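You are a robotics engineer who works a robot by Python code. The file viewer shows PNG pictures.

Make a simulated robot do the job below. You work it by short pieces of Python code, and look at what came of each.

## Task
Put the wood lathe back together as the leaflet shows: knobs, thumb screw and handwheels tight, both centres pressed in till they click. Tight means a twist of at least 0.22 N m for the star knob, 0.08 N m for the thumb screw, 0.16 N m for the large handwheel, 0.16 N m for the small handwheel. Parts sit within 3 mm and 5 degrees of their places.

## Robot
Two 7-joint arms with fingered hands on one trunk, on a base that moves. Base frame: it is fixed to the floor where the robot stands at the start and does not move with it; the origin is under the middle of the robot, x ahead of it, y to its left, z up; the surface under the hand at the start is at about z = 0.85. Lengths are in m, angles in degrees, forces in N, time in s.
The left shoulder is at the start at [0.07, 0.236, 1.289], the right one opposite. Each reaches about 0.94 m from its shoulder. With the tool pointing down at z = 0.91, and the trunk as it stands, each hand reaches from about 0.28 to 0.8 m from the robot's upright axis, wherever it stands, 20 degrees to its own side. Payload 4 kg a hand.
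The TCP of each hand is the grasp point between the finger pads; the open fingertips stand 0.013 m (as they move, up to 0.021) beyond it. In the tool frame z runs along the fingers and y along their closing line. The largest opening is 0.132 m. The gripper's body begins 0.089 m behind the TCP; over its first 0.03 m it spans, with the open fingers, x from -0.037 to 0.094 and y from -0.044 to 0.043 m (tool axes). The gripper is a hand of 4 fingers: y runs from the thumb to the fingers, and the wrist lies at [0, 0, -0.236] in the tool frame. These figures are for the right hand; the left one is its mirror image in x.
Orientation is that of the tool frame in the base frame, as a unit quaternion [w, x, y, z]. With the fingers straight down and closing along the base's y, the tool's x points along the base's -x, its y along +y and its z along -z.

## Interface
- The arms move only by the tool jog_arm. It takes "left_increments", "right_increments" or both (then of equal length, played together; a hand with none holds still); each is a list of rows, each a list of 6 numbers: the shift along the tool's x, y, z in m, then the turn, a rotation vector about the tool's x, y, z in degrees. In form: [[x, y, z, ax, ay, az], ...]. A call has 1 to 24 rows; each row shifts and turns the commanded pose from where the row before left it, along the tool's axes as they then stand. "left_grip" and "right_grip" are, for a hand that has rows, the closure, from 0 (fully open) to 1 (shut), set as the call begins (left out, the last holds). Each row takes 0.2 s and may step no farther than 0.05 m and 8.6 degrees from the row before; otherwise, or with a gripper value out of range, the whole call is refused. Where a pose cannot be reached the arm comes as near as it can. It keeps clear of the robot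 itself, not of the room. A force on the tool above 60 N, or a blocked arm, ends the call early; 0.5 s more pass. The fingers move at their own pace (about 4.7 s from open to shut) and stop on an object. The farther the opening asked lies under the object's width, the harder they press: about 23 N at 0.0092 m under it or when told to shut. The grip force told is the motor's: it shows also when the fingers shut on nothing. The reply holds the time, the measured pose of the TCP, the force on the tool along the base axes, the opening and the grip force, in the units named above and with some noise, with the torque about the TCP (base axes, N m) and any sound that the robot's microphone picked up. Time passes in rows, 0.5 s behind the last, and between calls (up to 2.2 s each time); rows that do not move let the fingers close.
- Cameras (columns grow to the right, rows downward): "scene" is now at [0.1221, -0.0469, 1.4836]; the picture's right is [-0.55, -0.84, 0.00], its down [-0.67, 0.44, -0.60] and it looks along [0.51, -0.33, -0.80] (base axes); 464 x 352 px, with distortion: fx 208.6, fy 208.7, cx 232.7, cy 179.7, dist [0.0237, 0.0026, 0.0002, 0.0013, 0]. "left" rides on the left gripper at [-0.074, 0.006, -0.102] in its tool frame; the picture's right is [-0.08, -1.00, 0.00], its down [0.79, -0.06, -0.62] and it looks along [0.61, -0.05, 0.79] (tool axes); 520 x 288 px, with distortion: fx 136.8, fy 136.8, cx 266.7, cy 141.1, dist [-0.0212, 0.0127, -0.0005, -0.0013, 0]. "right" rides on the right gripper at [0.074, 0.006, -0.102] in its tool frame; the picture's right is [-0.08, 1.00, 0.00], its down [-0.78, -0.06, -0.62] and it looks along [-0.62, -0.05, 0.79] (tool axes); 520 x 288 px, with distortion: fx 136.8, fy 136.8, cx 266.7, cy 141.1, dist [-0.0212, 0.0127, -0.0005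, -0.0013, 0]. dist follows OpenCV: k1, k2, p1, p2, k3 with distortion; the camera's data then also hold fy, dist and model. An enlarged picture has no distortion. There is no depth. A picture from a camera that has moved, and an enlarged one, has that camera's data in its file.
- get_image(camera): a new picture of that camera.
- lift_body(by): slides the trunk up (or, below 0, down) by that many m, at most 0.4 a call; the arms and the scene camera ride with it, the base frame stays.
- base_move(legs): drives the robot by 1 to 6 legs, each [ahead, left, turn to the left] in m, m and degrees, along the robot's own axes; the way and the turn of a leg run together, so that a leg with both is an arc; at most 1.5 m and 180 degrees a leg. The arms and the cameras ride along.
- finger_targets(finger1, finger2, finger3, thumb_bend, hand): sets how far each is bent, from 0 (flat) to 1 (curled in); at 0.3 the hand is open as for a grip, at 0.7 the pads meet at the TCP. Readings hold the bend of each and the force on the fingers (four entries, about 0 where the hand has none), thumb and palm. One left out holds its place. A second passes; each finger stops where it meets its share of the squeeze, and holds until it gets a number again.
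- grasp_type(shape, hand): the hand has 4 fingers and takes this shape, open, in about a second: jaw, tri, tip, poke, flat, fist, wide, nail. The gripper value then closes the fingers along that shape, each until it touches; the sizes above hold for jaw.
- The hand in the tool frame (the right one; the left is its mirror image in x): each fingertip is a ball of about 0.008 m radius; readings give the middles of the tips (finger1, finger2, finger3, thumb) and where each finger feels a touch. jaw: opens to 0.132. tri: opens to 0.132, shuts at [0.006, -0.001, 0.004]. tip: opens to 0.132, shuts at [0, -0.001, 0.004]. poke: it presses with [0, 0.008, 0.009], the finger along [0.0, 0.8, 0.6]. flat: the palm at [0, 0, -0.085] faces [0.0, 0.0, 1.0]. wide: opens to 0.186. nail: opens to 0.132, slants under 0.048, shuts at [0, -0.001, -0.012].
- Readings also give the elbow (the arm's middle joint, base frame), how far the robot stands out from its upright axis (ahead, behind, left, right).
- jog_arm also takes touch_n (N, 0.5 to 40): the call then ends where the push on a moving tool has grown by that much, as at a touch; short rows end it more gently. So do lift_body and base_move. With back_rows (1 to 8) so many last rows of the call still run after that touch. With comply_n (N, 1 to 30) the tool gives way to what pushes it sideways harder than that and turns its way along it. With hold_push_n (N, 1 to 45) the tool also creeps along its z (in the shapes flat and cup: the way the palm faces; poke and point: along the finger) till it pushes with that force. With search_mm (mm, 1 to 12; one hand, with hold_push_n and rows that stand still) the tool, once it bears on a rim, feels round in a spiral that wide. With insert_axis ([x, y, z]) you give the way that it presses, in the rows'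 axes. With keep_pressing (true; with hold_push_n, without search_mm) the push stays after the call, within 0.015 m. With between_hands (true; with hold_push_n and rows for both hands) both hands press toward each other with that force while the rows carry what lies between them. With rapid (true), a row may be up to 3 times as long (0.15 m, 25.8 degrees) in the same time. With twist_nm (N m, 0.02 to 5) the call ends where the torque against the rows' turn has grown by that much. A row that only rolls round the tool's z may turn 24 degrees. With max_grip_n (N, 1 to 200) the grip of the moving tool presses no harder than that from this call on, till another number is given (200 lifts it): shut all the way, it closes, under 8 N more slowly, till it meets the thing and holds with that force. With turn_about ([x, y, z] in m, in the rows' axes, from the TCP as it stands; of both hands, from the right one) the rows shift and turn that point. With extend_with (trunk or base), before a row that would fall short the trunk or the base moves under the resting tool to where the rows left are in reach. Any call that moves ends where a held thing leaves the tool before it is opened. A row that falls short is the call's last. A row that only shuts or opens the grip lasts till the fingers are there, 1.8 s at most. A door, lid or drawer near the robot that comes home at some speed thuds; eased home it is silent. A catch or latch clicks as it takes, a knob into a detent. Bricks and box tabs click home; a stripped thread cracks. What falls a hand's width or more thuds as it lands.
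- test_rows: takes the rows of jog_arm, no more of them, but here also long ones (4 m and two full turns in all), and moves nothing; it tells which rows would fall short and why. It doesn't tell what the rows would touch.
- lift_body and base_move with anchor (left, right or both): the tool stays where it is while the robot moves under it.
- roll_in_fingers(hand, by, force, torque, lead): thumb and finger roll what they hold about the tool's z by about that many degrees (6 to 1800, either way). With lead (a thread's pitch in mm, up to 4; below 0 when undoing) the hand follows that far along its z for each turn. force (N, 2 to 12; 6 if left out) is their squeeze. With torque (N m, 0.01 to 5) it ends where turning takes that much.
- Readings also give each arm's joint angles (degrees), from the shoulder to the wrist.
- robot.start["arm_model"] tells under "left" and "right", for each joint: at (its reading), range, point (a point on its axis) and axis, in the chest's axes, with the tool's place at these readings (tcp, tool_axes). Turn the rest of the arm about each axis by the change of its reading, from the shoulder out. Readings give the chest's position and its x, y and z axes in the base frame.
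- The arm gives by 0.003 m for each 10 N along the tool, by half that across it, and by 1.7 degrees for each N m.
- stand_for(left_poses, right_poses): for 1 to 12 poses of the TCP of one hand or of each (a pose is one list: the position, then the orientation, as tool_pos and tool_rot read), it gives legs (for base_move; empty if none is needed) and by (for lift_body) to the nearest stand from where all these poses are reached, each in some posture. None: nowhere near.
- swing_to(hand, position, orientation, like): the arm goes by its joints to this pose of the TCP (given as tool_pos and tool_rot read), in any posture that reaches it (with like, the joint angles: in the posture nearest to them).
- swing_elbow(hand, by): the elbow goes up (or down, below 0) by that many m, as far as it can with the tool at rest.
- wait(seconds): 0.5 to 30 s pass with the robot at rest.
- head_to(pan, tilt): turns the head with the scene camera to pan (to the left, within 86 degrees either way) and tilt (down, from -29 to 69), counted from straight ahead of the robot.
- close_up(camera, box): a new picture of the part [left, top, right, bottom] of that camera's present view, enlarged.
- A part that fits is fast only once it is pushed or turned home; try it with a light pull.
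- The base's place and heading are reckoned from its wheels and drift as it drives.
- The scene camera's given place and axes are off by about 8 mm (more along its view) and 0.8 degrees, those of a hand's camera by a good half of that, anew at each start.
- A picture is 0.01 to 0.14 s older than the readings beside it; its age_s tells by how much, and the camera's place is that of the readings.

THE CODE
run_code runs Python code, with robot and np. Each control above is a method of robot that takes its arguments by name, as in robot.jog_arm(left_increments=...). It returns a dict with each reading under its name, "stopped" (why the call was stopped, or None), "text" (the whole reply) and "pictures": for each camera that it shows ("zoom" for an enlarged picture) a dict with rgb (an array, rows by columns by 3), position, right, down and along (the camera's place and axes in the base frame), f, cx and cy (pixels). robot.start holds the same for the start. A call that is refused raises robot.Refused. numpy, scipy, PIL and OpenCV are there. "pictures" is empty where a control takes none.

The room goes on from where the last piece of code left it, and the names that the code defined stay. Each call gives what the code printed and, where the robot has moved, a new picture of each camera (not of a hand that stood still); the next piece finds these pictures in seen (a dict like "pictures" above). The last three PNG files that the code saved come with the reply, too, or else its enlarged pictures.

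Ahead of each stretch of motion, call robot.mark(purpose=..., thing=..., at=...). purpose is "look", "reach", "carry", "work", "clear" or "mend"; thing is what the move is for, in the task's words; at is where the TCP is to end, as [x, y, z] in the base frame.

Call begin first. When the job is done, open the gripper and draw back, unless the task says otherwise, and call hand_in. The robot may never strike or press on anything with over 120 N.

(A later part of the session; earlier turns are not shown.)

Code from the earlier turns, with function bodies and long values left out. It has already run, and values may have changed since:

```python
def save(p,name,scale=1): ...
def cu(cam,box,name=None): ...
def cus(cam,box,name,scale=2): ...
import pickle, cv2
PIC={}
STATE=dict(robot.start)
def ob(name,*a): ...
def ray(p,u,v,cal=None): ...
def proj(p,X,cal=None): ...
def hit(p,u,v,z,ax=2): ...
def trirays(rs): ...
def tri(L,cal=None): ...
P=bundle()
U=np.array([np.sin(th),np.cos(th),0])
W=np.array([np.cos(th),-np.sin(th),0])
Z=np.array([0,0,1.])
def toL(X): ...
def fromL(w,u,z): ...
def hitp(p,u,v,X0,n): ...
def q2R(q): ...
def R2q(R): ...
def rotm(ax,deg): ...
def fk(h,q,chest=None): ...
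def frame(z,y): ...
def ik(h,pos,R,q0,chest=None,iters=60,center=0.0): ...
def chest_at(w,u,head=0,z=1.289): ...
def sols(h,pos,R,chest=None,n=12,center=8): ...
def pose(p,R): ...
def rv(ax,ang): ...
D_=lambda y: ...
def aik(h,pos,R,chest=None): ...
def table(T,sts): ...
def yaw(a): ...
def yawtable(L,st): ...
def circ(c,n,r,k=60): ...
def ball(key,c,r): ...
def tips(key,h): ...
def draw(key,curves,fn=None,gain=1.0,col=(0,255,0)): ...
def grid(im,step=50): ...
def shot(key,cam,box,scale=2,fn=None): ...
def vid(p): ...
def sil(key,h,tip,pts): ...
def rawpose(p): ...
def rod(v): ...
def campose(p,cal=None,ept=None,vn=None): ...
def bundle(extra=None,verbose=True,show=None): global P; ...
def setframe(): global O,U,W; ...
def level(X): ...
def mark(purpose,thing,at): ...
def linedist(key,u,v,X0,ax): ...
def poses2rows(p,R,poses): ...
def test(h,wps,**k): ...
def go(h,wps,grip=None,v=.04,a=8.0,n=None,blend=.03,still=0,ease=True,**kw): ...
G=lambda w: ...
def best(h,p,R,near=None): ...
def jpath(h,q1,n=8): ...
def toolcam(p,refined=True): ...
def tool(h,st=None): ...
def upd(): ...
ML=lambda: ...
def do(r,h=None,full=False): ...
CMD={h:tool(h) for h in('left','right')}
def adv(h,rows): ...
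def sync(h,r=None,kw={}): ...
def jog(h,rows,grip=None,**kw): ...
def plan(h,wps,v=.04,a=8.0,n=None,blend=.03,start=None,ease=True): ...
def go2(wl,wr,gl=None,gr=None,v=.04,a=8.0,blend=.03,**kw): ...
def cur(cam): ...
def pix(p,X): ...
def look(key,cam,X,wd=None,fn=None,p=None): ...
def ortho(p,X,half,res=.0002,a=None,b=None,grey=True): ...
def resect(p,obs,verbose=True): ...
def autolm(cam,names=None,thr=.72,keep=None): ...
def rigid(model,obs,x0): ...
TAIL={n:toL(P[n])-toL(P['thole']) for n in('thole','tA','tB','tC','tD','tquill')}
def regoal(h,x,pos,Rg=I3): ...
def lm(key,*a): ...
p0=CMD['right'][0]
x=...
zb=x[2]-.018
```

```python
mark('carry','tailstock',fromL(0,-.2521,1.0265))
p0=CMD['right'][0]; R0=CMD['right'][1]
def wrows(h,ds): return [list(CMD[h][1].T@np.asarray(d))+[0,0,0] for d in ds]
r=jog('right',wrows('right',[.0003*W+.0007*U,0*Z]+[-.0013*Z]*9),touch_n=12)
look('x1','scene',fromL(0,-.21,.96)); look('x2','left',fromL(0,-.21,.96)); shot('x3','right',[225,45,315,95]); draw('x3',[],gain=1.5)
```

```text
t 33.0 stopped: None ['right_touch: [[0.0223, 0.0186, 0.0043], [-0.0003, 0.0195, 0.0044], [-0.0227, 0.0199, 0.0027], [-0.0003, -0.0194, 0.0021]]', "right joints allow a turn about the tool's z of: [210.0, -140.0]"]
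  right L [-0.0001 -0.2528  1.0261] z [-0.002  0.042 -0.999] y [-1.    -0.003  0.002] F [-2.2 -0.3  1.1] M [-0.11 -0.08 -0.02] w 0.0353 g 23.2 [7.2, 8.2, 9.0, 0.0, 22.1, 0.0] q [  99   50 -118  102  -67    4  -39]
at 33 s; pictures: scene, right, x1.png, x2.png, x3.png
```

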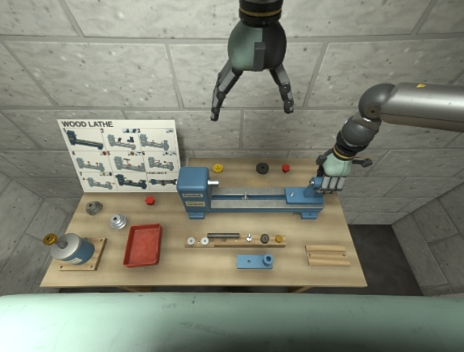

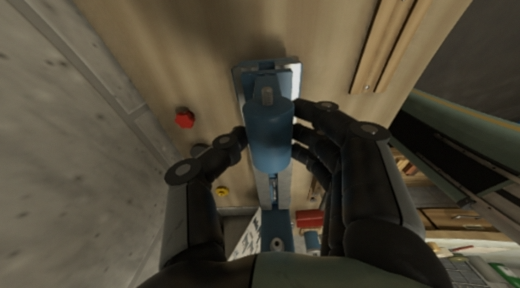

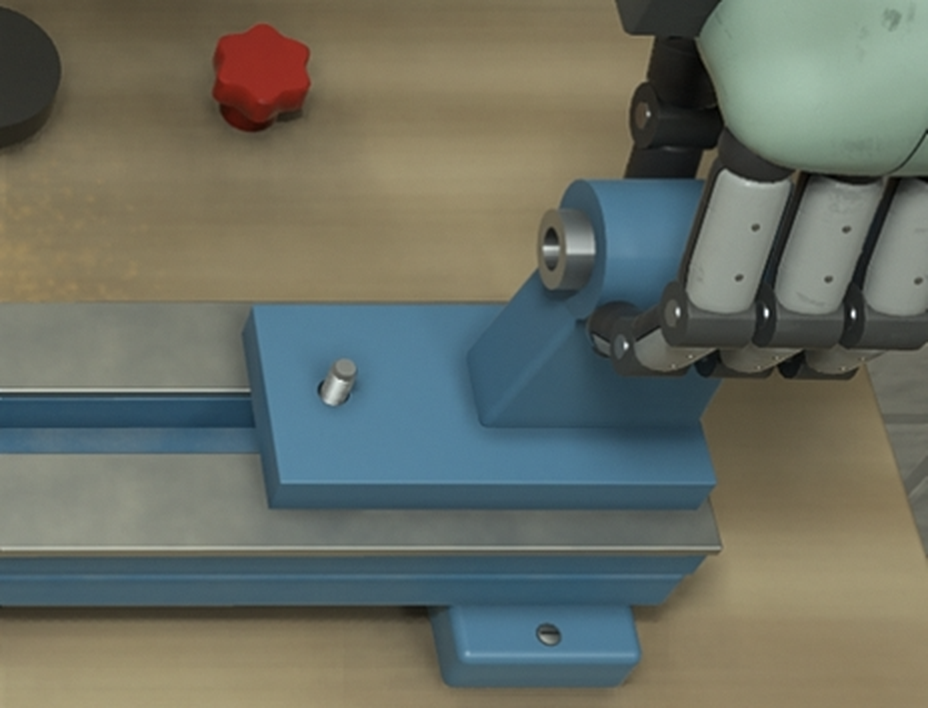

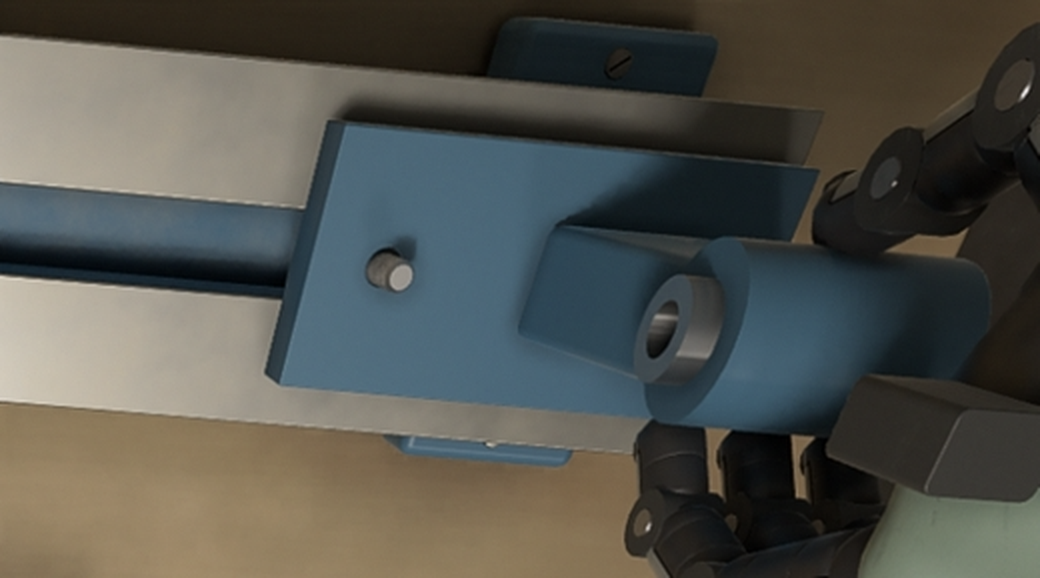

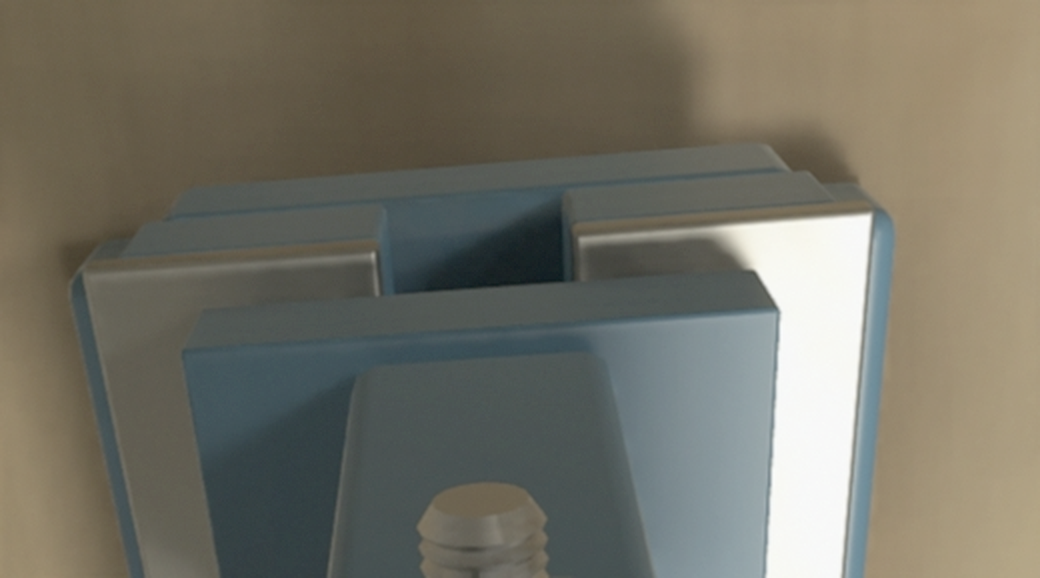

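```python
lm('x1','stud2',344,368,'bedFR',722,548,'footR',549,634); lm('x2','stud2',401,275,'bedBR',824,111); lm('x3','bedBR',89,272,'bedBRi',375,252,'bedFRi',579,236,'bedFR',872,212)
x=rigid(TAIL,[('tA','x1',254,306),('tB','x1',281,485),('tC','x1',716,485),('tquill','x1',550,249),('tA','x2',345,125),('tB','x2',281,385),('tD','x2',821,169),('tquill','x2',662,329),('tD','x3',183,351),('tC','x3',779,309)],[0,-.173,.95]); XT=x
print(STATE['chest position'],STATE['trunk travel left (down, up)'],toL(tool('left')[0]),toL(CMD['left'][0]),toL(CMD['right'][0]))
assert x[2]<.9435
mark('clear','tailstock',fromL(-.01,-.245,1.07))
do(robot.grasp_type(shape='tip',hand='right'),'right'); print(STATE['right_fingertips'])
bs=toL(P['bsock'])
wr=[fromL(-.005,-.25,1.075),(fromL(-.1,-.17,1.06),yaw(220)),(fromL(bs[0],bs[1],.955),yaw(270))]
wl=[(fromL(-.15,.2,1.05),yaw(180))]
test('right',wr); test('left',wl)
```

```text
scene resect [ 0.1 -0.1  0. ] [0.03 0.02 0.09] res [0.2 0.2 0.1]
left resect [-0.5  0.1  0.1] [-0.02 -0.07 -0.13] res [0.3 0.2]
right resect [ 0.4  0.  -0. ] [0.   0.04 0.03] res [0.1 0.2 0.2 0.2]
pose L [ 0.0004 -0.173   0.9424] rot about W,U,Z [-0.13 -0.09 -0.15] res [0.6 0.5 0.5 0.2 0.1 0.3 0.2 0.2 0.4 0.3]
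[0.0367, -0.2267, 1.4182] [-0.898, 0.042] [-0.029   0.0074  1.3515] [-0.028   0.0073  1.3524] [ 0.0018 -0.251   1.0219]
t 33.9 stopped: None []
  right L [ 0.0016 -0.2524  1.0226] z [-0.007  0.043 -0.999] y [-1.    -0.004  0.007] F [-0.1 -0.7  0.4] M [-0.01 -0.    0.  ] w 0.1314 g 0.0 [0.0, 0.1, 0.0, 0.0, 0.0, 0.1] q [  99   49 -118  101  -66    4  -40]
[[0.0227, 0.0951, -0.0062], [0.0003, 0.0708, 0.0058], [-0.0228, 0.0953, -0.0063], [-0.0001, -0.0708, 0.0052]]
14 rows: every row is in reach
right fingertips at the last pose, as now bent (base frame): [[0.326, -0.46, 0.959], [0.305, -0.434, 0.947], [0.28, -0.456, 0.959], [0.32, -0.293, 0.948]]
13 rows: every row is in reach
left fingertips at the last pose, as now bent (base frame): [[0.336, -0.069, 1.045], [0.334, -0.092, 1.045], [0.331, -0.115, 1.045], [0.483, -0.107, 1.046]]
at 34 s; pictures: scene, right
```

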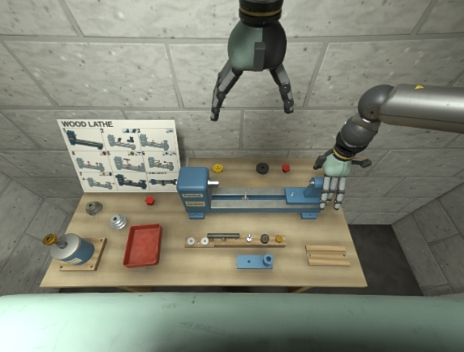

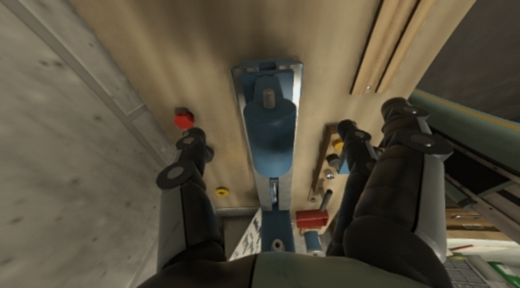

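```python
mark('reach','tool rest base',fromL(bs[0],bs[1],.901))
do(robot.grasp_type(shape='tip',hand='left'))
wl=[(fromL(-.155,.2,1.06),yaw(180))]
go2(wl,wr,gl=G(.05),gr=G(.075))
print(STATE['right_fingertips'],STATE['left_fingertips'])
look('r4a','right',P['bsock'],130); draw('r4a',[circ(P['bsock'],Z,.016),P['bhole'],P['bA'],P['bB']]+tips('r4a','right'),gain=1.2)
look('l4a','left',P['rs0'],130); draw('l4a',[P['peg1'],P['peg2'],P['rs0'],P['footL']]+tips('l4a','left'),gain=1.2)
```

```text
t 34.8 stopped: None []
t 38.7 stopped: None ["left joints allow a turn about the tool's z of: [180.0, -170.0]", "right joints allow a turn about the tool's z of: [250.0, -100.0]"]
  left L [-0.157   0.2033  1.06  ] z [ 0.    -0.001 -1.   ] y [-1.     0.001 -0.   ] F [ 0.  -0.2  0.4] M [ 0.03 -0.01  0.01] w 0.0489 g 0.1 [0.0, 0.0, 0.1, 0.0, 0.1, 0.1] q [ 109   35 -123  136  -64   -4    6]
  right L [-0.2208 -0.068   0.9541] z [ 0.002  0.003 -1.   ] y [-0.002 -1.    -0.003] F [-0.9 -0.1  0.4] M [0.01 0.01 0.01] w 0.0762 g 0.1 [0.0, 0.0, 0.0, 0.0, 0.0, 0.1] q [  87   22 -123  131  -65  -24  -76]
[[0.0231, 0.102, -0.0122], [-0.0006, 0.0446, 0.0051], [-0.0234, 0.1023, -0.0121], [0.0004, -0.0468, 0.0032]] [[-0.0231, 0.1031, -0.0115], [0.0001, 0.0326, 0.0061], [0.023, 0.0988, -0.0079], [-0.0002, -0.0348, 0.0041]]
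at 39 s; pictures: scene, right, left, r4a.png, l4a.png
```

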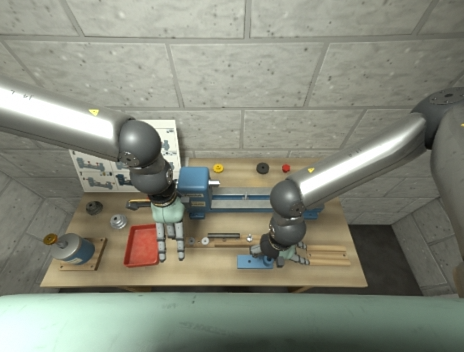

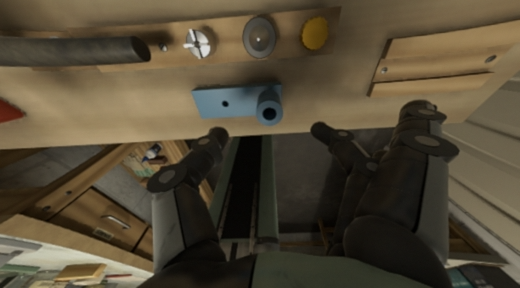

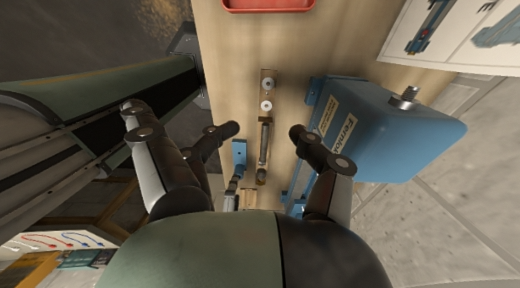

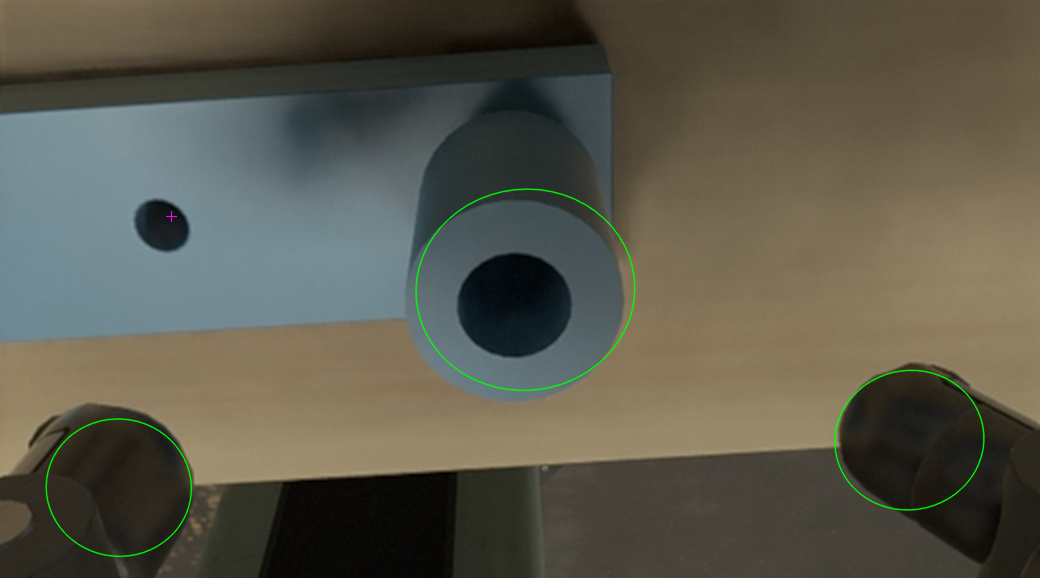

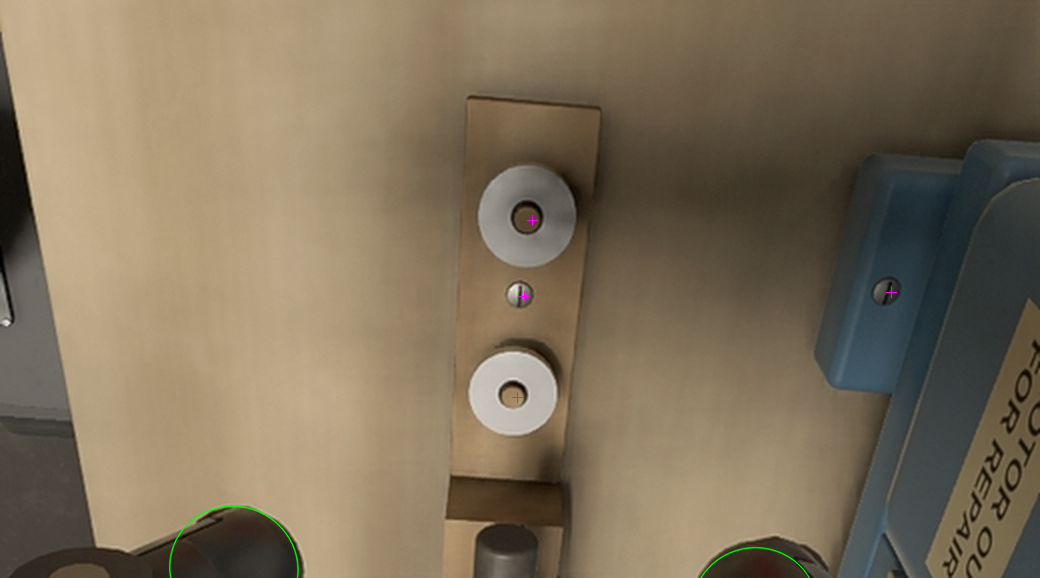

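```python
shot('r4b','right',[150,0,360,125]); shot('l4b','left',[195,110,315,210]); shot('l4c','left',[300,66,430,150])
```

```text
at 39 s; pictures: r4b.png, l4b.png, l4c.png
```

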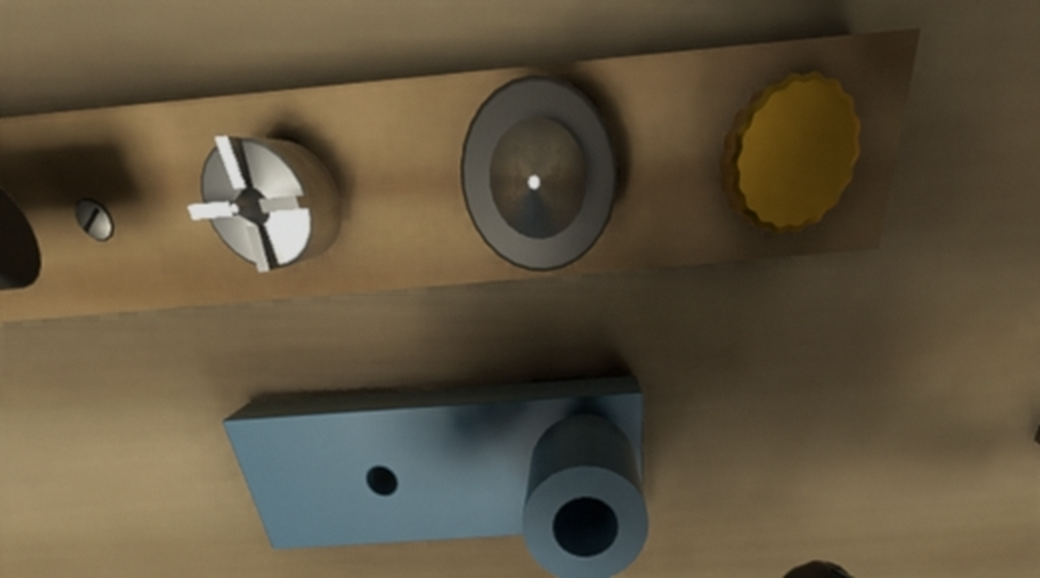

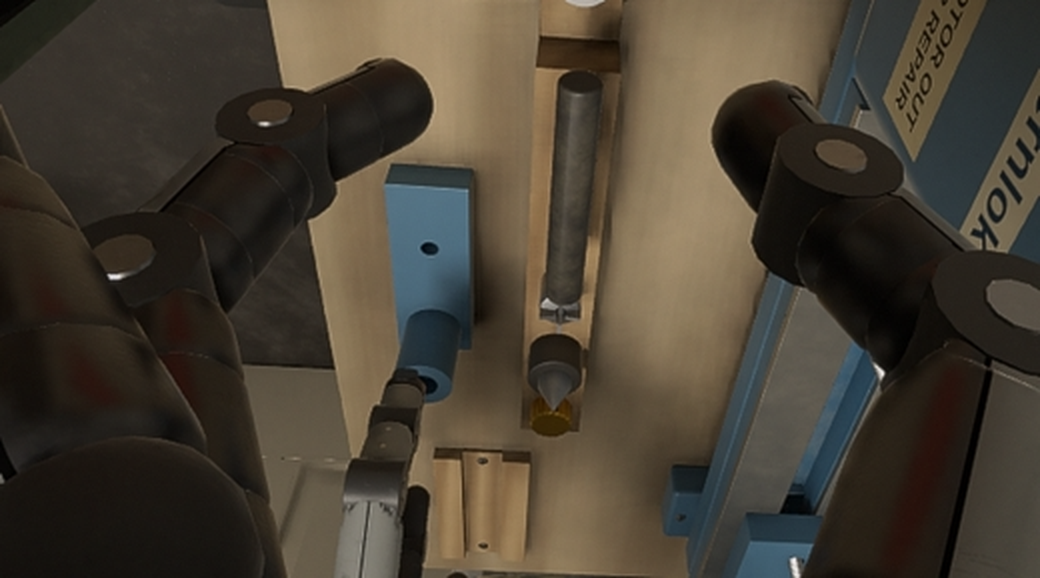

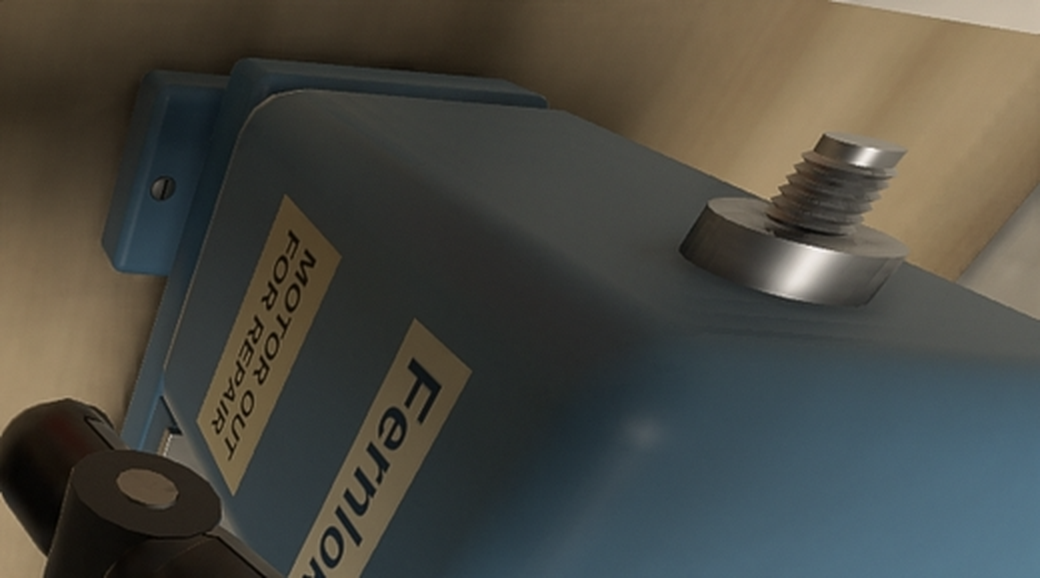

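```python
ob('bhole','r4a',162,225,'r4b',382,480,'l4b',429,248); ob('bsock','r4a',514,305,'r4b',585,527); ob('bA','r4b',224,421,'l4b',470,188); ob('bB','r4b',273,548,'l4b',386,184)
ob('bD','r4a',611,72,'r4b',642,392,'l1a',839,365,'l0b',923,423); ob('bC','s1b',482,601,'s0b',581,478,'r2b',665,305)
ob('rs1','r4b',94,219); ob('livetip','r4b',534,182); ob('thumbtop','r4b',798,151); ob('rackRB','r4b',920,29); ob('rackRF','r4b',879,247)
ob('peg1','l4a',527,219); ob('peg2','l4a',513,396); ob('rs0','l4a',519,294); ob('footL','l4a',887,291,'l4c',163,188)
ob('lblTL','l4c',472,372); ob('lblBL','l4c',415,319,'s1e',441,466,'s0d',299,551); ob('l2TL','l4c',342,257,'s1e',463,513,'s0d',330,621)
ob('l2BL','l4c',286,194,'s1e',477,561,'s0d',350,696); ob('l2TR','l4c',233,496,'s1e',662,513,'s0d',568,535); ob('l2BR','l4c',196,421,'s1e',667,561,'s0d',579,610)
SIGV=np.r_[[.0008]*3,[np.radians(.12)]*3]
bundle(level,show=['stud1','stud2','thole','tquill','bsock','bhole','bedFR','bC','bD','peg1','peg2','thumbtop','livetip'])
for h,k in(('right','r4a'),('left','l4a')): print(h,toL(toolcam(k)[0]),toL(CMD[h][0]),np.degrees(cv2.Rodrigues(toolcam(k)[1].T@CMD[h][1])[0].ravel()))
```

```text
scene [ -5.   -4.1 -16.6] [-0.12 -0.19 -0.06]
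left [  4.6   4.2 -10.6] [ 0.35 -0.21  0.  ]
right [-4.   0.8  3.6] [ 0.42  0.31 -0.4 ]
tip r 0.008473482273851784 sil rms 0.0005430395862057274 cost 131.10424763770075 EPT {0: array([ 0.0019, -0.0038, -0.0044]), 1: array([0., 0., 0.])} O [ 0.5387 -0.3158  0.    ] th 5.631730527275741
('left', 1) [-0.3  0.2 -0.2] [ 0.02 -0.02 -0.03]
('right', 1) [ 0.6  0.7 -0.3] [0.02 0.07 0.06]
('right', 1) [ 0.5  0.5 -1. ] [0.03 0.06 0.05]
('left', 1) [-0.  -0.2 -0.4] [-0.07  0.02 -0.02]
('right', 1) [ 1.2 -0.5  0.6] [0.06 0.04 0.07]
stud2 [ 0.     -0.1726  0.9585] [0.4 0.2 0.4 0.4 0.1 0.2 0.2]
stud1 [0.     0.     0.9586] [0.1 0.1 0.  0.5 0.2 0.4]
livetip [-0.1499 -0.0647  0.9235] [0.4 0.  0.3 0.4 0.1 0.1 0.5 0.  0.1]
thumbtop [-0.1498 -0.1148  0.898 ] [0.8 0.6 0.6 0.4 0.3 0.3 0.2 0.4 0.7]
bedFR [-0.0446 -0.2891  0.9245] [0.5 0.9 0.3 0.5 0.4 0.3 0.7 0.1]
bhole [-0.2202 -0.0073  0.8682] [0.1 0.1 0.1 0.3 0.2 0.  0.2 0.6]
bsock [-0.2204 -0.0693  0.9082] [0.3 0.1 0.2 0.1 0.2 0.3 0.3 0.  0.1]
thole [-0.195  -0.2395  0.878 ] [0.3 0.  0.1 0.2 0.2 0.1]
tquill [-0.195  -0.2823  0.9603] [0.1 0.1 0.2 0.1]
peg1 [-0.1497  0.1999  0.8709] [0.1 0.1 0.1 0.2 0.1]
peg2 [-0.1499  0.15    0.8709] [0.1 0.2 0.2 0.2 0.1]
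bD [-0.2    -0.087   0.8676] [0.1 0.1 0.7 0.2]
bC [-0.2412 -0.0871  0.868 ] [0.5 0.1 0.2]
l2BL [-0.0483  0.2136  0.9497] [0.2 1.2 0.1]
l2TR [-0.0479  0.1458  0.9798] [0.2 1.  0.1]
right [-0.2201 -0.0693  0.9533] [-0.2198 -0.0694  0.955 ] [-0.0945 -0.146  -0.1315]
left [-0.1562  0.2036  1.0603] [-0.1542  0.2     1.06  ] [-0.0115 -0.1252 -0.0171]
at 39 s; pictures: none, as the robot has not moved
```

```python
def fix(key): h=PIC[key]['cam']; CMD[h]=toolcam(key); print(h,'fixed at',toL(CMD[h][0]))
fix('r4a'); bs=toL(P['bsock'])
mark('reach','tool rest base',fromL(bs[0],bs[1]-.001,.901))
go('right',[(fromL(bs[0],bs[1]-.001,.901),yaw(270))],grip=G(.04),v=.01)
jog('right',[[0]*6],grip=1)
assert .024<STATE['right_width']<.034
mark('carry','tool rest base',fromL(-.063,0,.975))
wp=[fromL(bs[0],bs[1]-.001,.93),(fromL(-.205,-.065,.995),yaw(262)),(fromL(-.14,-.035,1.022),yaw(222)),(fromL(-.063,0,1.022),yaw(180))]
go('right',wp,v=.02,blend=.02)
shot('r5a','right',[150,70,350,182]); look('s5a','scene',fromL(-.03,0,.98),100); look('l5a','left',fromL(-.03,0,.98))
```

```text
right fixed at [-0.2201 -0.0693  0.9533]
t 40.6 stopped: None ["right joints allow a turn about the tool's z of: [260.0, -90.0]"]
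  right L [-0.222  -0.0709  0.8986] z [ 0.003  0.001 -1.   ] y [-0.001 -1.    -0.001] F [ 0.1  1.4 -0.5] M [ 0.    0.   -0.03] w 0.0399 g 0.0 [0.0, 0.0, 0.0, 0.1, 0.0, 0.1] q [  80   22 -126  124  -60  -29  -84]
t 42.1 stopped: None ['left_mean force: [0.13, 0.02, -0.01]', 'right_mean force: [-0.14, 0.13, 0.16]', 'right_touch: [-, [0.0, 0.0149, 0.0038], -, [0.0002, -0.0141, 0.0034]]', "right joints allow a turn about the tool's z of: [260.0, -90.0]"]
  right L [-0.2218 -0.0708  0.8981] z [ 0.004  0.002 -1.   ] y [-0.002 -1.    -0.002] F [ 0.5  0.1 -0.7] M [-0.02  0.01  0.01] w 0.0247 g 23.3 [0.0, 22.3, 0.0, 0.0, 20.4, 0.0] q [  80   22 -126  124  -60  -29  -84]
t 46.1 stopped: None ['right_touch: [-, [-0.0007, 0.0149, 0.004], -, [-0.0007, -0.014, 0.0028]]', "right joints allow a turn about the tool's z of: [170.0, -180.0]"]
  right L [-0.0639 -0.0003  1.0209] z [ 0.004 -0.002 -1.   ] y [-1.    -0.001 -0.004] F [-1.  -0.4 -3.5] M [ 0.01  0.1  -0.03] w 0.0246 g 23.4 [0.0, 23.8, 0.0, 0.0, 21.2, 0.1] q [  94   16 -111  106  -70   -2   -1]
at 46 s; pictures: scene, right, r5a.png, s5a.png, l5a.png
```

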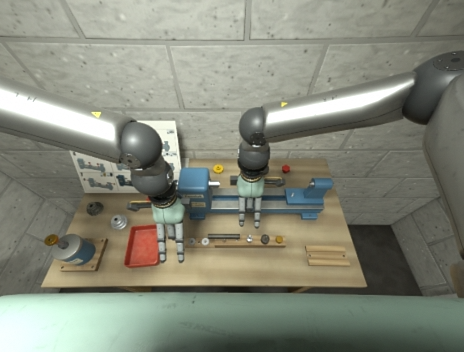

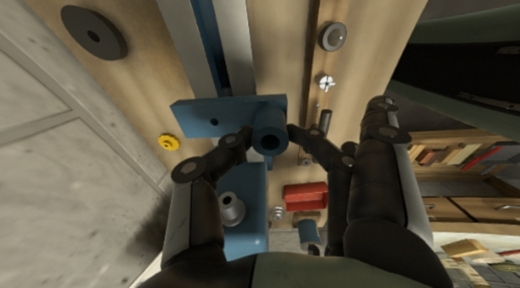

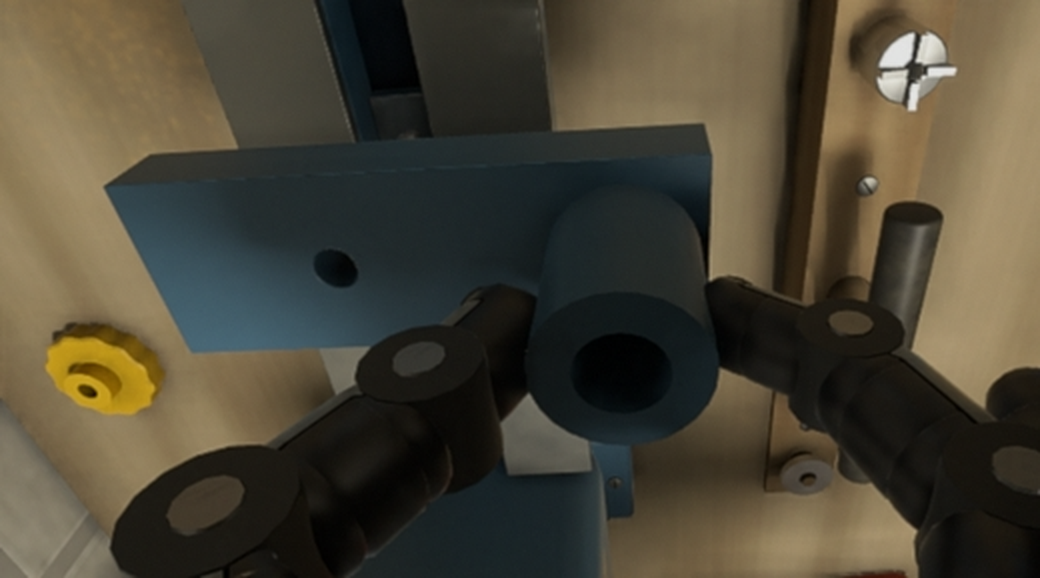

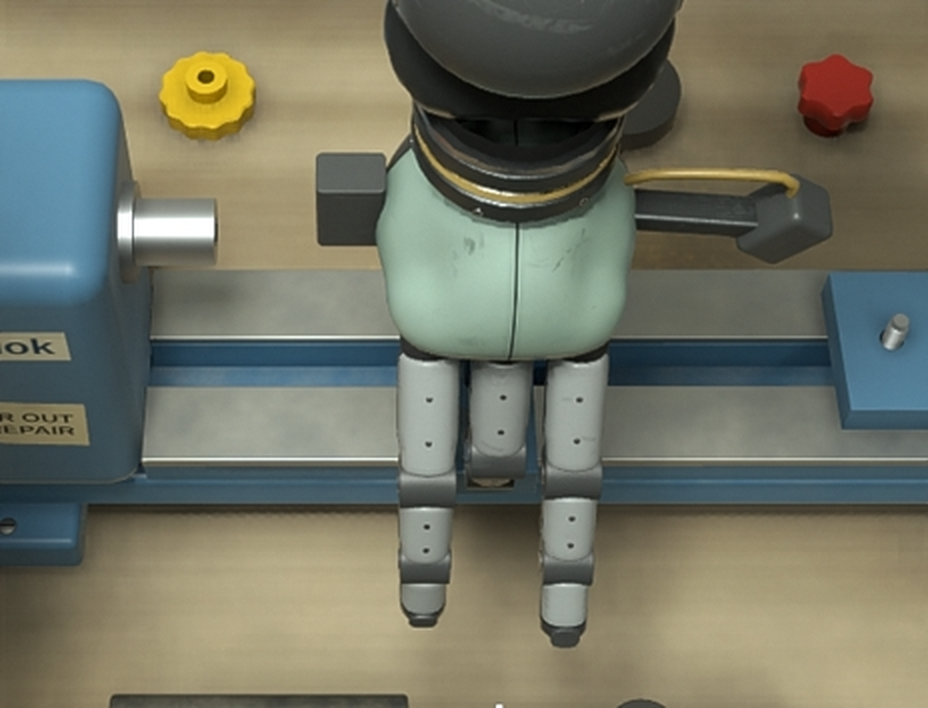

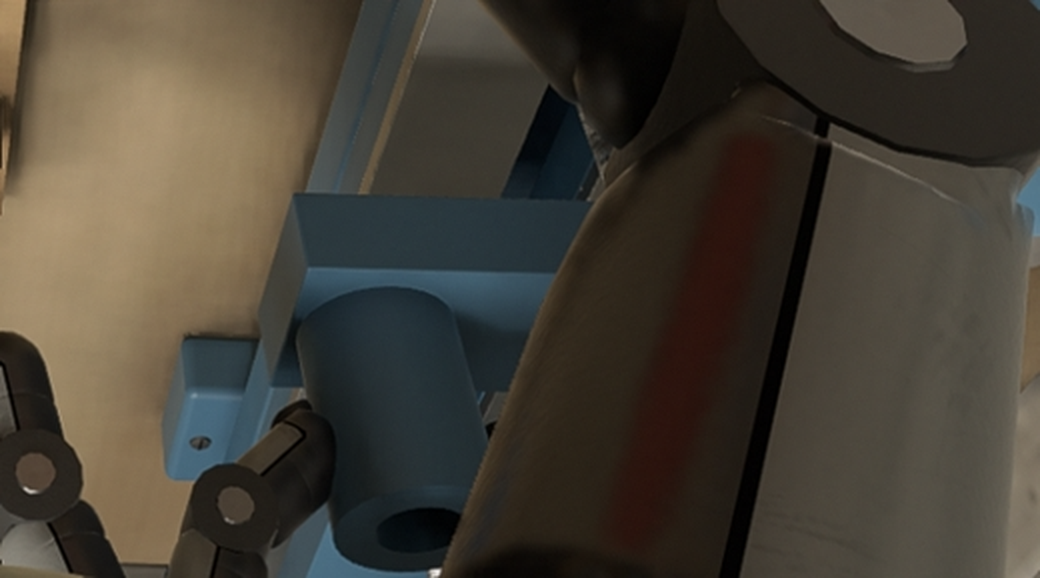

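```python
shot('r5b','right',[50,0,360,170]); shot('r5c','right',[160,85,300,163]); draw('r5c',[],gain=1.6); shot('l5b','left',[240,66,390,150])
```

```text
at 46 s; pictures: r5b.png, r5c.png, l5b.png
```

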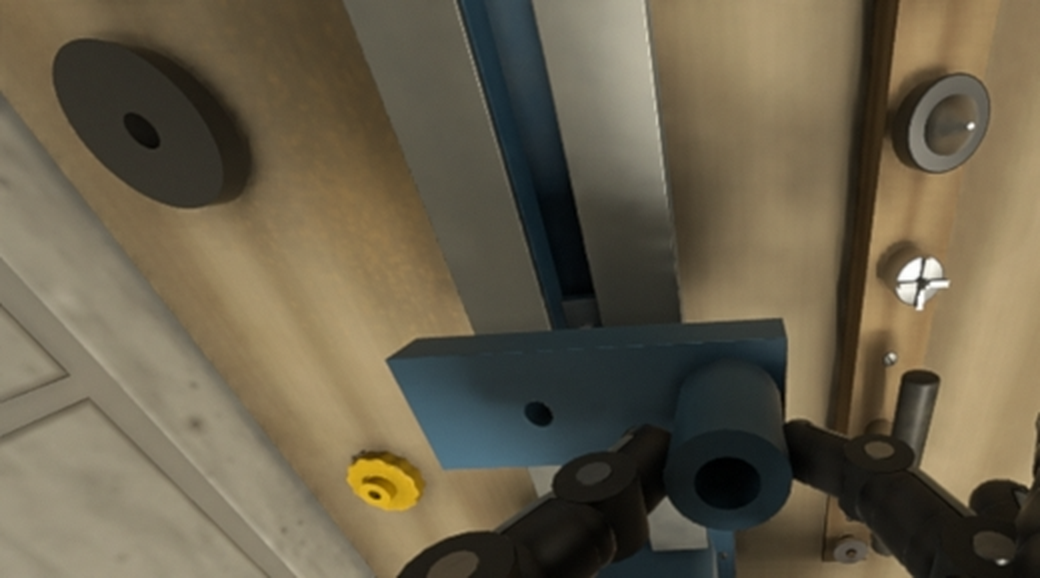

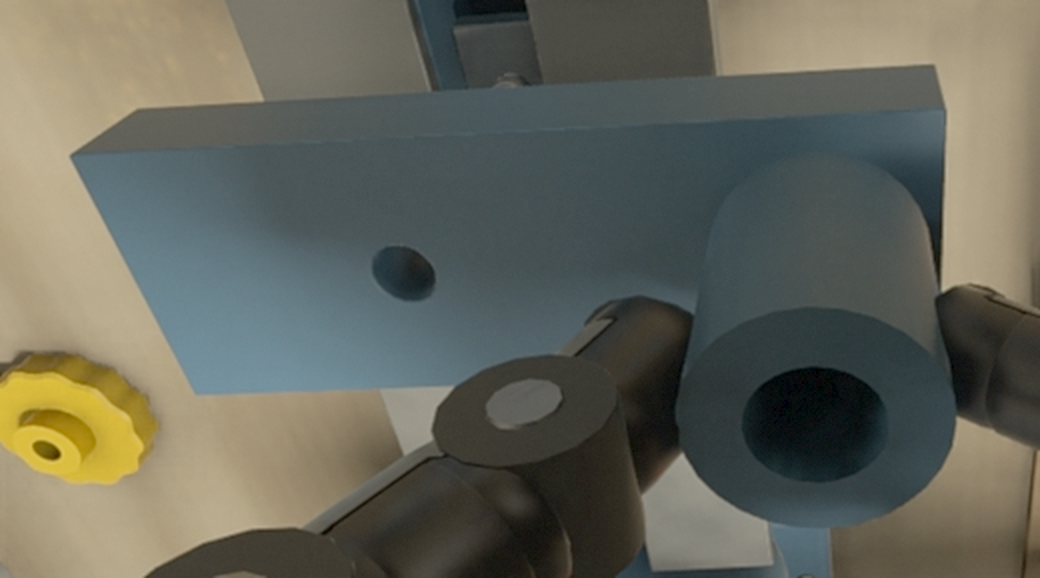

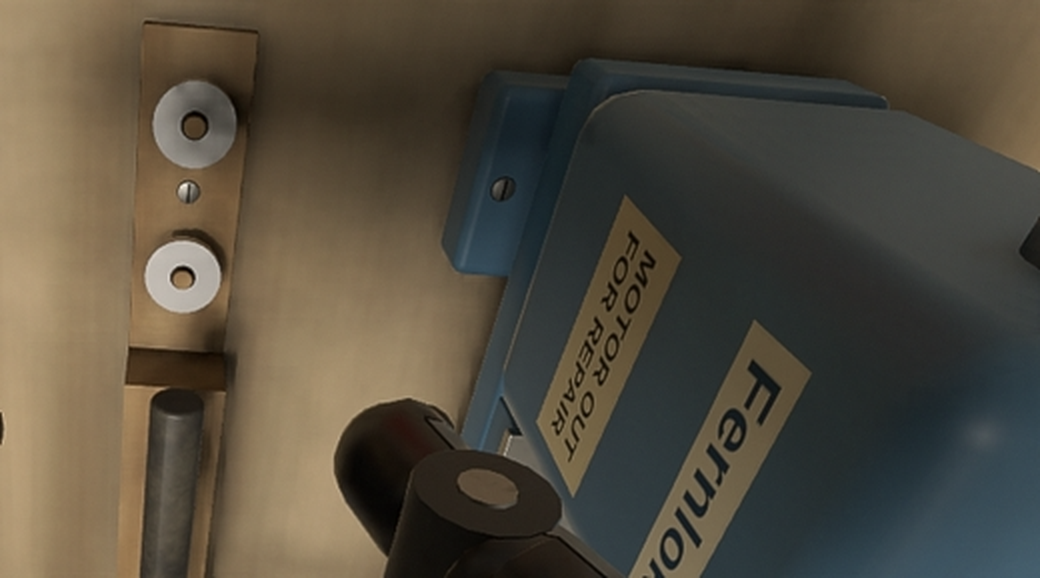

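```python
def lms(*a): resect(PIC[a[1]],[(P[a[i]],PIC[a[i+1]],a[i+2],a[i+3]) for i in range(0,len(a),4)])
ob('smallw','r5c',45,450,'s5a',205,76); ob('rs1','r5a',867,185); ob('peg1','r5a',808,480); ob('footL','r5a',616,483,'s5a',7,526); ob('bigw','r5b',142,130); ob('livetip','r5b',970,126); ob('stud2','s5a',899,322)
bundle(level,show=['stud1','smallw','bigw'])
lms('peg1','l5b',195,127,'peg2','l5b',182,278,'rs0','l5b',188,191,'footL','l5b',503,189,'lblTL','l5b',812,373,'footR','l5a',200,442)
Rm90=rotm(Z,-90); BAN={n:Rm90@(toL(P[n])-toL(P['bhole'])) for n in('bhole','bsock','bA','bB','bC','bD')}; print(BAN)
x=rigid(BAN,[('bA','r5c',71,155),('bB','r5c',197,395),('bD','r5c',946,109),('bhole','r5c',404,272),('bsock','r5c',814,423),('bC','l5a',307,267),('bD','l5a',272,386),('bsock','l5a',420,529)],[0,0,.99])
print(toL(toolcam('r5c')[0]),toL(CMD['right'][0]))
```

```text
scene [ -5.1  -4.1 -16.6] [-0.12 -0.18 -0.07]
left [  4.5   4.1 -10.5] [ 0.33 -0.2   0.01]
right [-4.2  0.9  3.6] [ 0.48  0.35 -0.37]
tip r 0.008486896748886372 sil rms 0.0005433152885948878 cost 138.70810274031666 EPT {0: array([ 0.0018, -0.004 , -0.0041]), 1: array([0., 0., 0.])} O [ 0.5384 -0.316   0.    ] th 5.5966242876097185
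('scene', 1) [-0.  -0.1 -0.3] [-0.01  0.01 -0.01]
('right', 1) [ 0.6  0.6 -1.3] [0.02 0.05 0.02]
('left', 1) [-0.1 -0.1 -0.2] [-0.08 -0.01 -0.03]
('right', 1) [-0.6  0.4  0.3] [ 0.09 -0.03  0.1 ]
('right', 1) [ 1.5 -0.3  0.5] [0.03 0.06 0.06]
stud1 [0.     0.     0.9588] [0.2 0.  0.  0.5 0.2 0.4]
bigw [ 0.181  -0.0863  0.8735] [0.2 0.2 0.4 0.2 0.1]
smallw [0.1872 0.1158 0.8731] [0.2 0.3 0.1 0.3]
l2BL [-0.0483  0.2135  0.9499] [0.2 1.1 0.1]
l2TR [-0.0479  0.1458  0.9798] [0.2 1.  0.1]
left resect [0.  0.6 0.4] [ 0.04  0.03 -0.13] res [0.2 0.2 0.2 0.  0.  0.1]
{'bhole': array([0., 0., 0.]), 'bsock': array([-0.0619,  0.0003,  0.04  ]), 'bA': array([ 0.0413, -0.021 , -0.0005]), 'bB': array([ 0.0418,  0.0202, -0.0002]), 'bC': array([-0.0797,  0.0211, -0.0002]), 'bD': array([-0.0796, -0.0202, -0.0005])}
pose L [-0.0014 -0.0003  0.9884] rot about W,U,Z [-0.39  1.7   0.27] res [0.1 0.4 0.6 0.3 0.4 0.3 0.6 0.1]
[-0.0629  0.0002  1.0208] [-0.0627  0.0002  1.022 ]
at 46 s; pictures: none, as the robot has not moved
```

```python
g=regoal('right',x,(0,0,.981))
go('right',[g],v=.004,a=1.0)
r=go('right',[CMD['right'][0]-.044*Z],v=.004,ease=False,touch_n=5)
shot('r5d','right',[160,60,330,163]); draw('r5d',[],gain=1.6); look('x2','left',fromL(-.04,0,.95));
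```

```text
t 47.1 stopped: None ['right_touch: [-, [0.0003, 0.0147, 0.0032], -, [0.0003, -0.0141, 0.0028]]', "right joints allow a turn about the tool's z of: [170.0, -180.0]"]
  right L [-0.0631  0.0006  1.0109] z [ 0.029  0.003 -1.   ] y [-1.     0.004 -0.029] F [-0.2 -1.  -3. ] M [ 0.01  0.12 -0.01] w 0.0246 g 22.7 [0.0, 23.9, 0.0, 0.1, 21.2, 0.0] q [  93   16 -112  106  -69   -5   -1]
t 50.1 stopped: stopped in row 12 (right hand): the force on the tool changed by as much as was asked; the commanded pose now lies on the row's line, as far along as the tool got ['right_touch: [-, [-0.0001, 0.0148, 0.0039], -, [0.0009, -0.0144, 0.0027]]', "right joints allow a turn about the tool's z of: [180.0, -180.0]", "stopped in row 12 (right hand): the force on the tool changed by as much as was asked; the commanded pose now lies on the row's line, as far along as the tool got"]
  right L [-0.0625  0.0008  0.974 ] z [ 0.032  0.002 -0.999] y [-0.999  0.005 -0.032] F [ 0.2  0.  -2.2] M [0.04 0.08 0.02] w 0.0248 g 23.1 [0.1, 25.0, 0.0, 0.0, 22.0, 0.0] q [  89   15 -114  103  -66   -8   -3]
at 50 s; pictures: scene, right, r5d.png, x2.png
```

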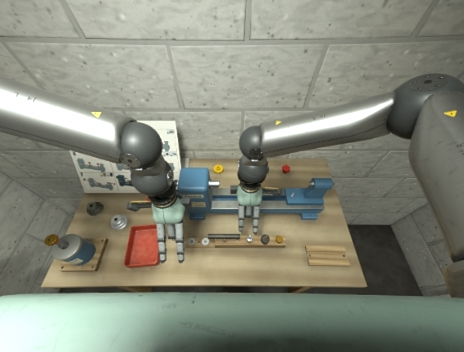

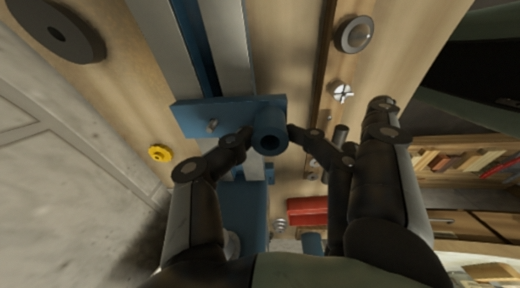

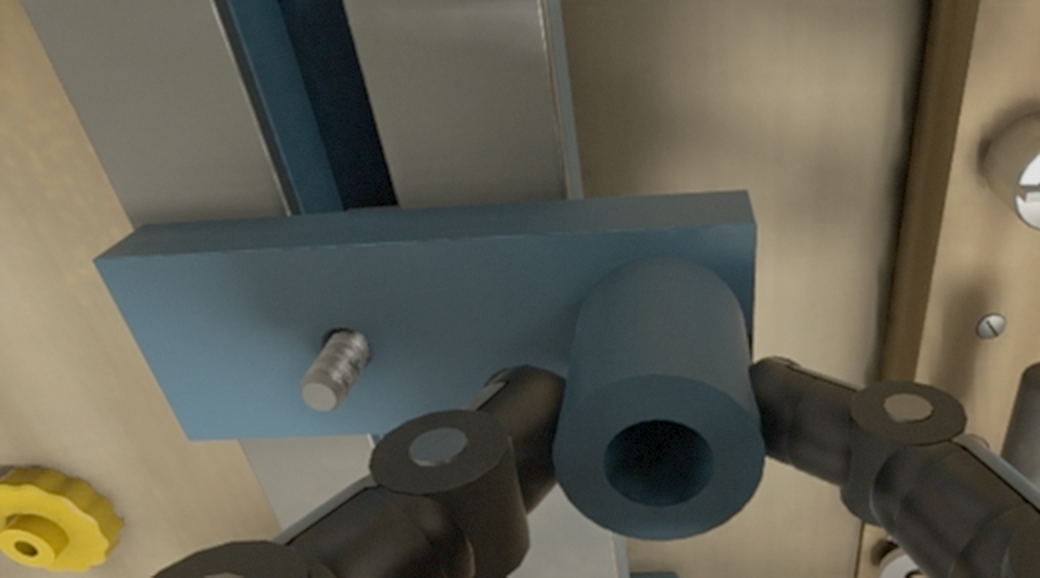

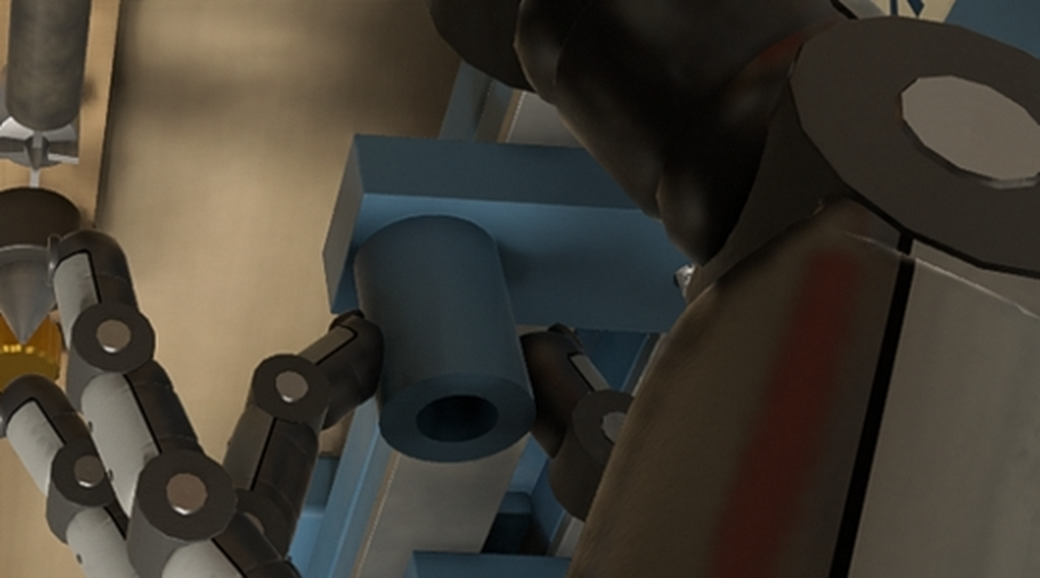

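```python
lm('r5d','stud1',319,396,'smallw',26,549,'rs1',990,326)
x=rigid(BAN,[('bA','r5d',93,261),('bB','r5d',190,441),('bD','r5d',756,223),('bsock','r5d',659,461),('bC','x2',363,193),('bD','x2',334,313),('bsock','x2',457,418)],[0,0,.95])
print(toL(toolcam('r5d')[0]))
```

```text
right resect [-0.1 -0.7 -0.1] [0.02 0.03 0.15] res [0.2 0.  0.1]
pose L [ 0.0002 -0.0003  0.943 ] rot about W,U,Z [-0.42 -0.28  0.03] res [0.2 0.2 0.8 0.6 0.3 0.7 0.3]
[-0.0625  0.0001  0.9736]
at 50 s; pictures: none, as the robot has not moved
```

```python
print('banjo bottom',toL(hitp('r5d',748,191,fromL(0,-.0205,0),U)))
w1,e=tri([('l4a',527,216),('s1a',130,402),('s0a',138,533),('l0b',132,131),('l1a',111,189)]); print(toL(w1),e)
w2,e=tri([('l4a',513,392),('s1a',293,402),('s0a',303,456),('l0b',292,160),('l1a',243,199)]); print(toL(w2),e)
print('washer d',np.linalg.norm(hit('l4a',478,216,w1[2])-hit('l4a',576,216,w1[2])),np.linalg.norm(hit('l4a',510,217,w1[2])-hit('l4a',544,217,w1[2])))
fix('r5d'); fix('l5b')
mark('clear','tool rest base',fromL(-.11,-.17,1.06))
jog('right',wrows('right',[-.001*Z]+[0*Z]*2),grip=G(.055))
mark('reach','washer',w1)
go2([(w1+.05*Z,yaw(180))],[fromL(-.063,0,1.025),(fromL(-.12,-.17,1.07),yaw(180))],gl=G(.04),v=.03)
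look('l6a','left',w1,130); shot('l6b','left',[200,20,440,154]); look('r6a','right',w2)
```

```text
banjo bottom [-0.0802 -0.0205  0.9258]
[-0.1498  0.1999  0.8687] [np.float64(0.00010516537951212848), np.float64(3.708260763782757e-05), np.float64(0.00021644478153739114), np.float64(0.00022465191514633287), np.float64(0.00018899691119316612)]
[-0.1499  0.1501  0.8686] [np.float64(8.198392138084082e-05), np.float64(0.00011824042867671017), np.float64(0.00024391143964880657), np.float64(0.00013864239306759715), np.float64(0.00023803701025320884)]
washer d 0.026177866523023584 0.009087022497409098
right fixed at [-0.0625  0.0001  0.9736]
left fixed at [-0.1554  0.2033  1.0597]
t 51.2 stopped: None ['left_mean force: [-0.17, 0.03, 0.04]', 'right_mean force: [-0.3, 0.03, 1.19]', "right joints allow a turn about the tool's z of: [180.0, -180.0]"]
  right L [-0.0617  0.0003  0.9724] z [ 0.034  0.001 -0.999] y [-0.999  0.006 -0.034] F [-0.5 -0.4 -1.5] M [-0.01 -0.02  0.05] w 0.0411 g 0.1 [0.0, 0.1, 0.0, 0.0, 0.0, 0.0] q [  89   15 -114  103  -66   -8   -3]
t 53.5 stopped: None ["left joints allow a turn about the tool's z of: [170.0, -180.0]", "right joints allow a turn about the tool's z of: [180.0, -160.0]"]
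  left L [-0.1505  0.1995  0.9196] z [-0.001  0.001 -1.   ] y [-1.     0.002  0.001] F [-1.  -0.4  0. ] M [ 0.   -0.02  0.01] w 0.0395 g 0.0 [0.1, 0.0, 0.1, 0.0, 0.0, 0.0] q [  86   32 -126  119  -57  -20   -8]
  right L [-0.1197 -0.1723  1.0679] z [ 0.007  0.007 -1.   ] y [-1.     0.002 -0.007] F [ 0.5 -0.7  1.1] M [ 0.03  0.01 -0.02] w 0.0555 g 0.1 [0.0, 0.0, 0.0, 0.1, 0.0, 0.1] q [ 102   48 -113  131  -74   -4  -10]
at 53 s; pictures: scene, right, left, l6a.png, l6b.png, r6a.png
```

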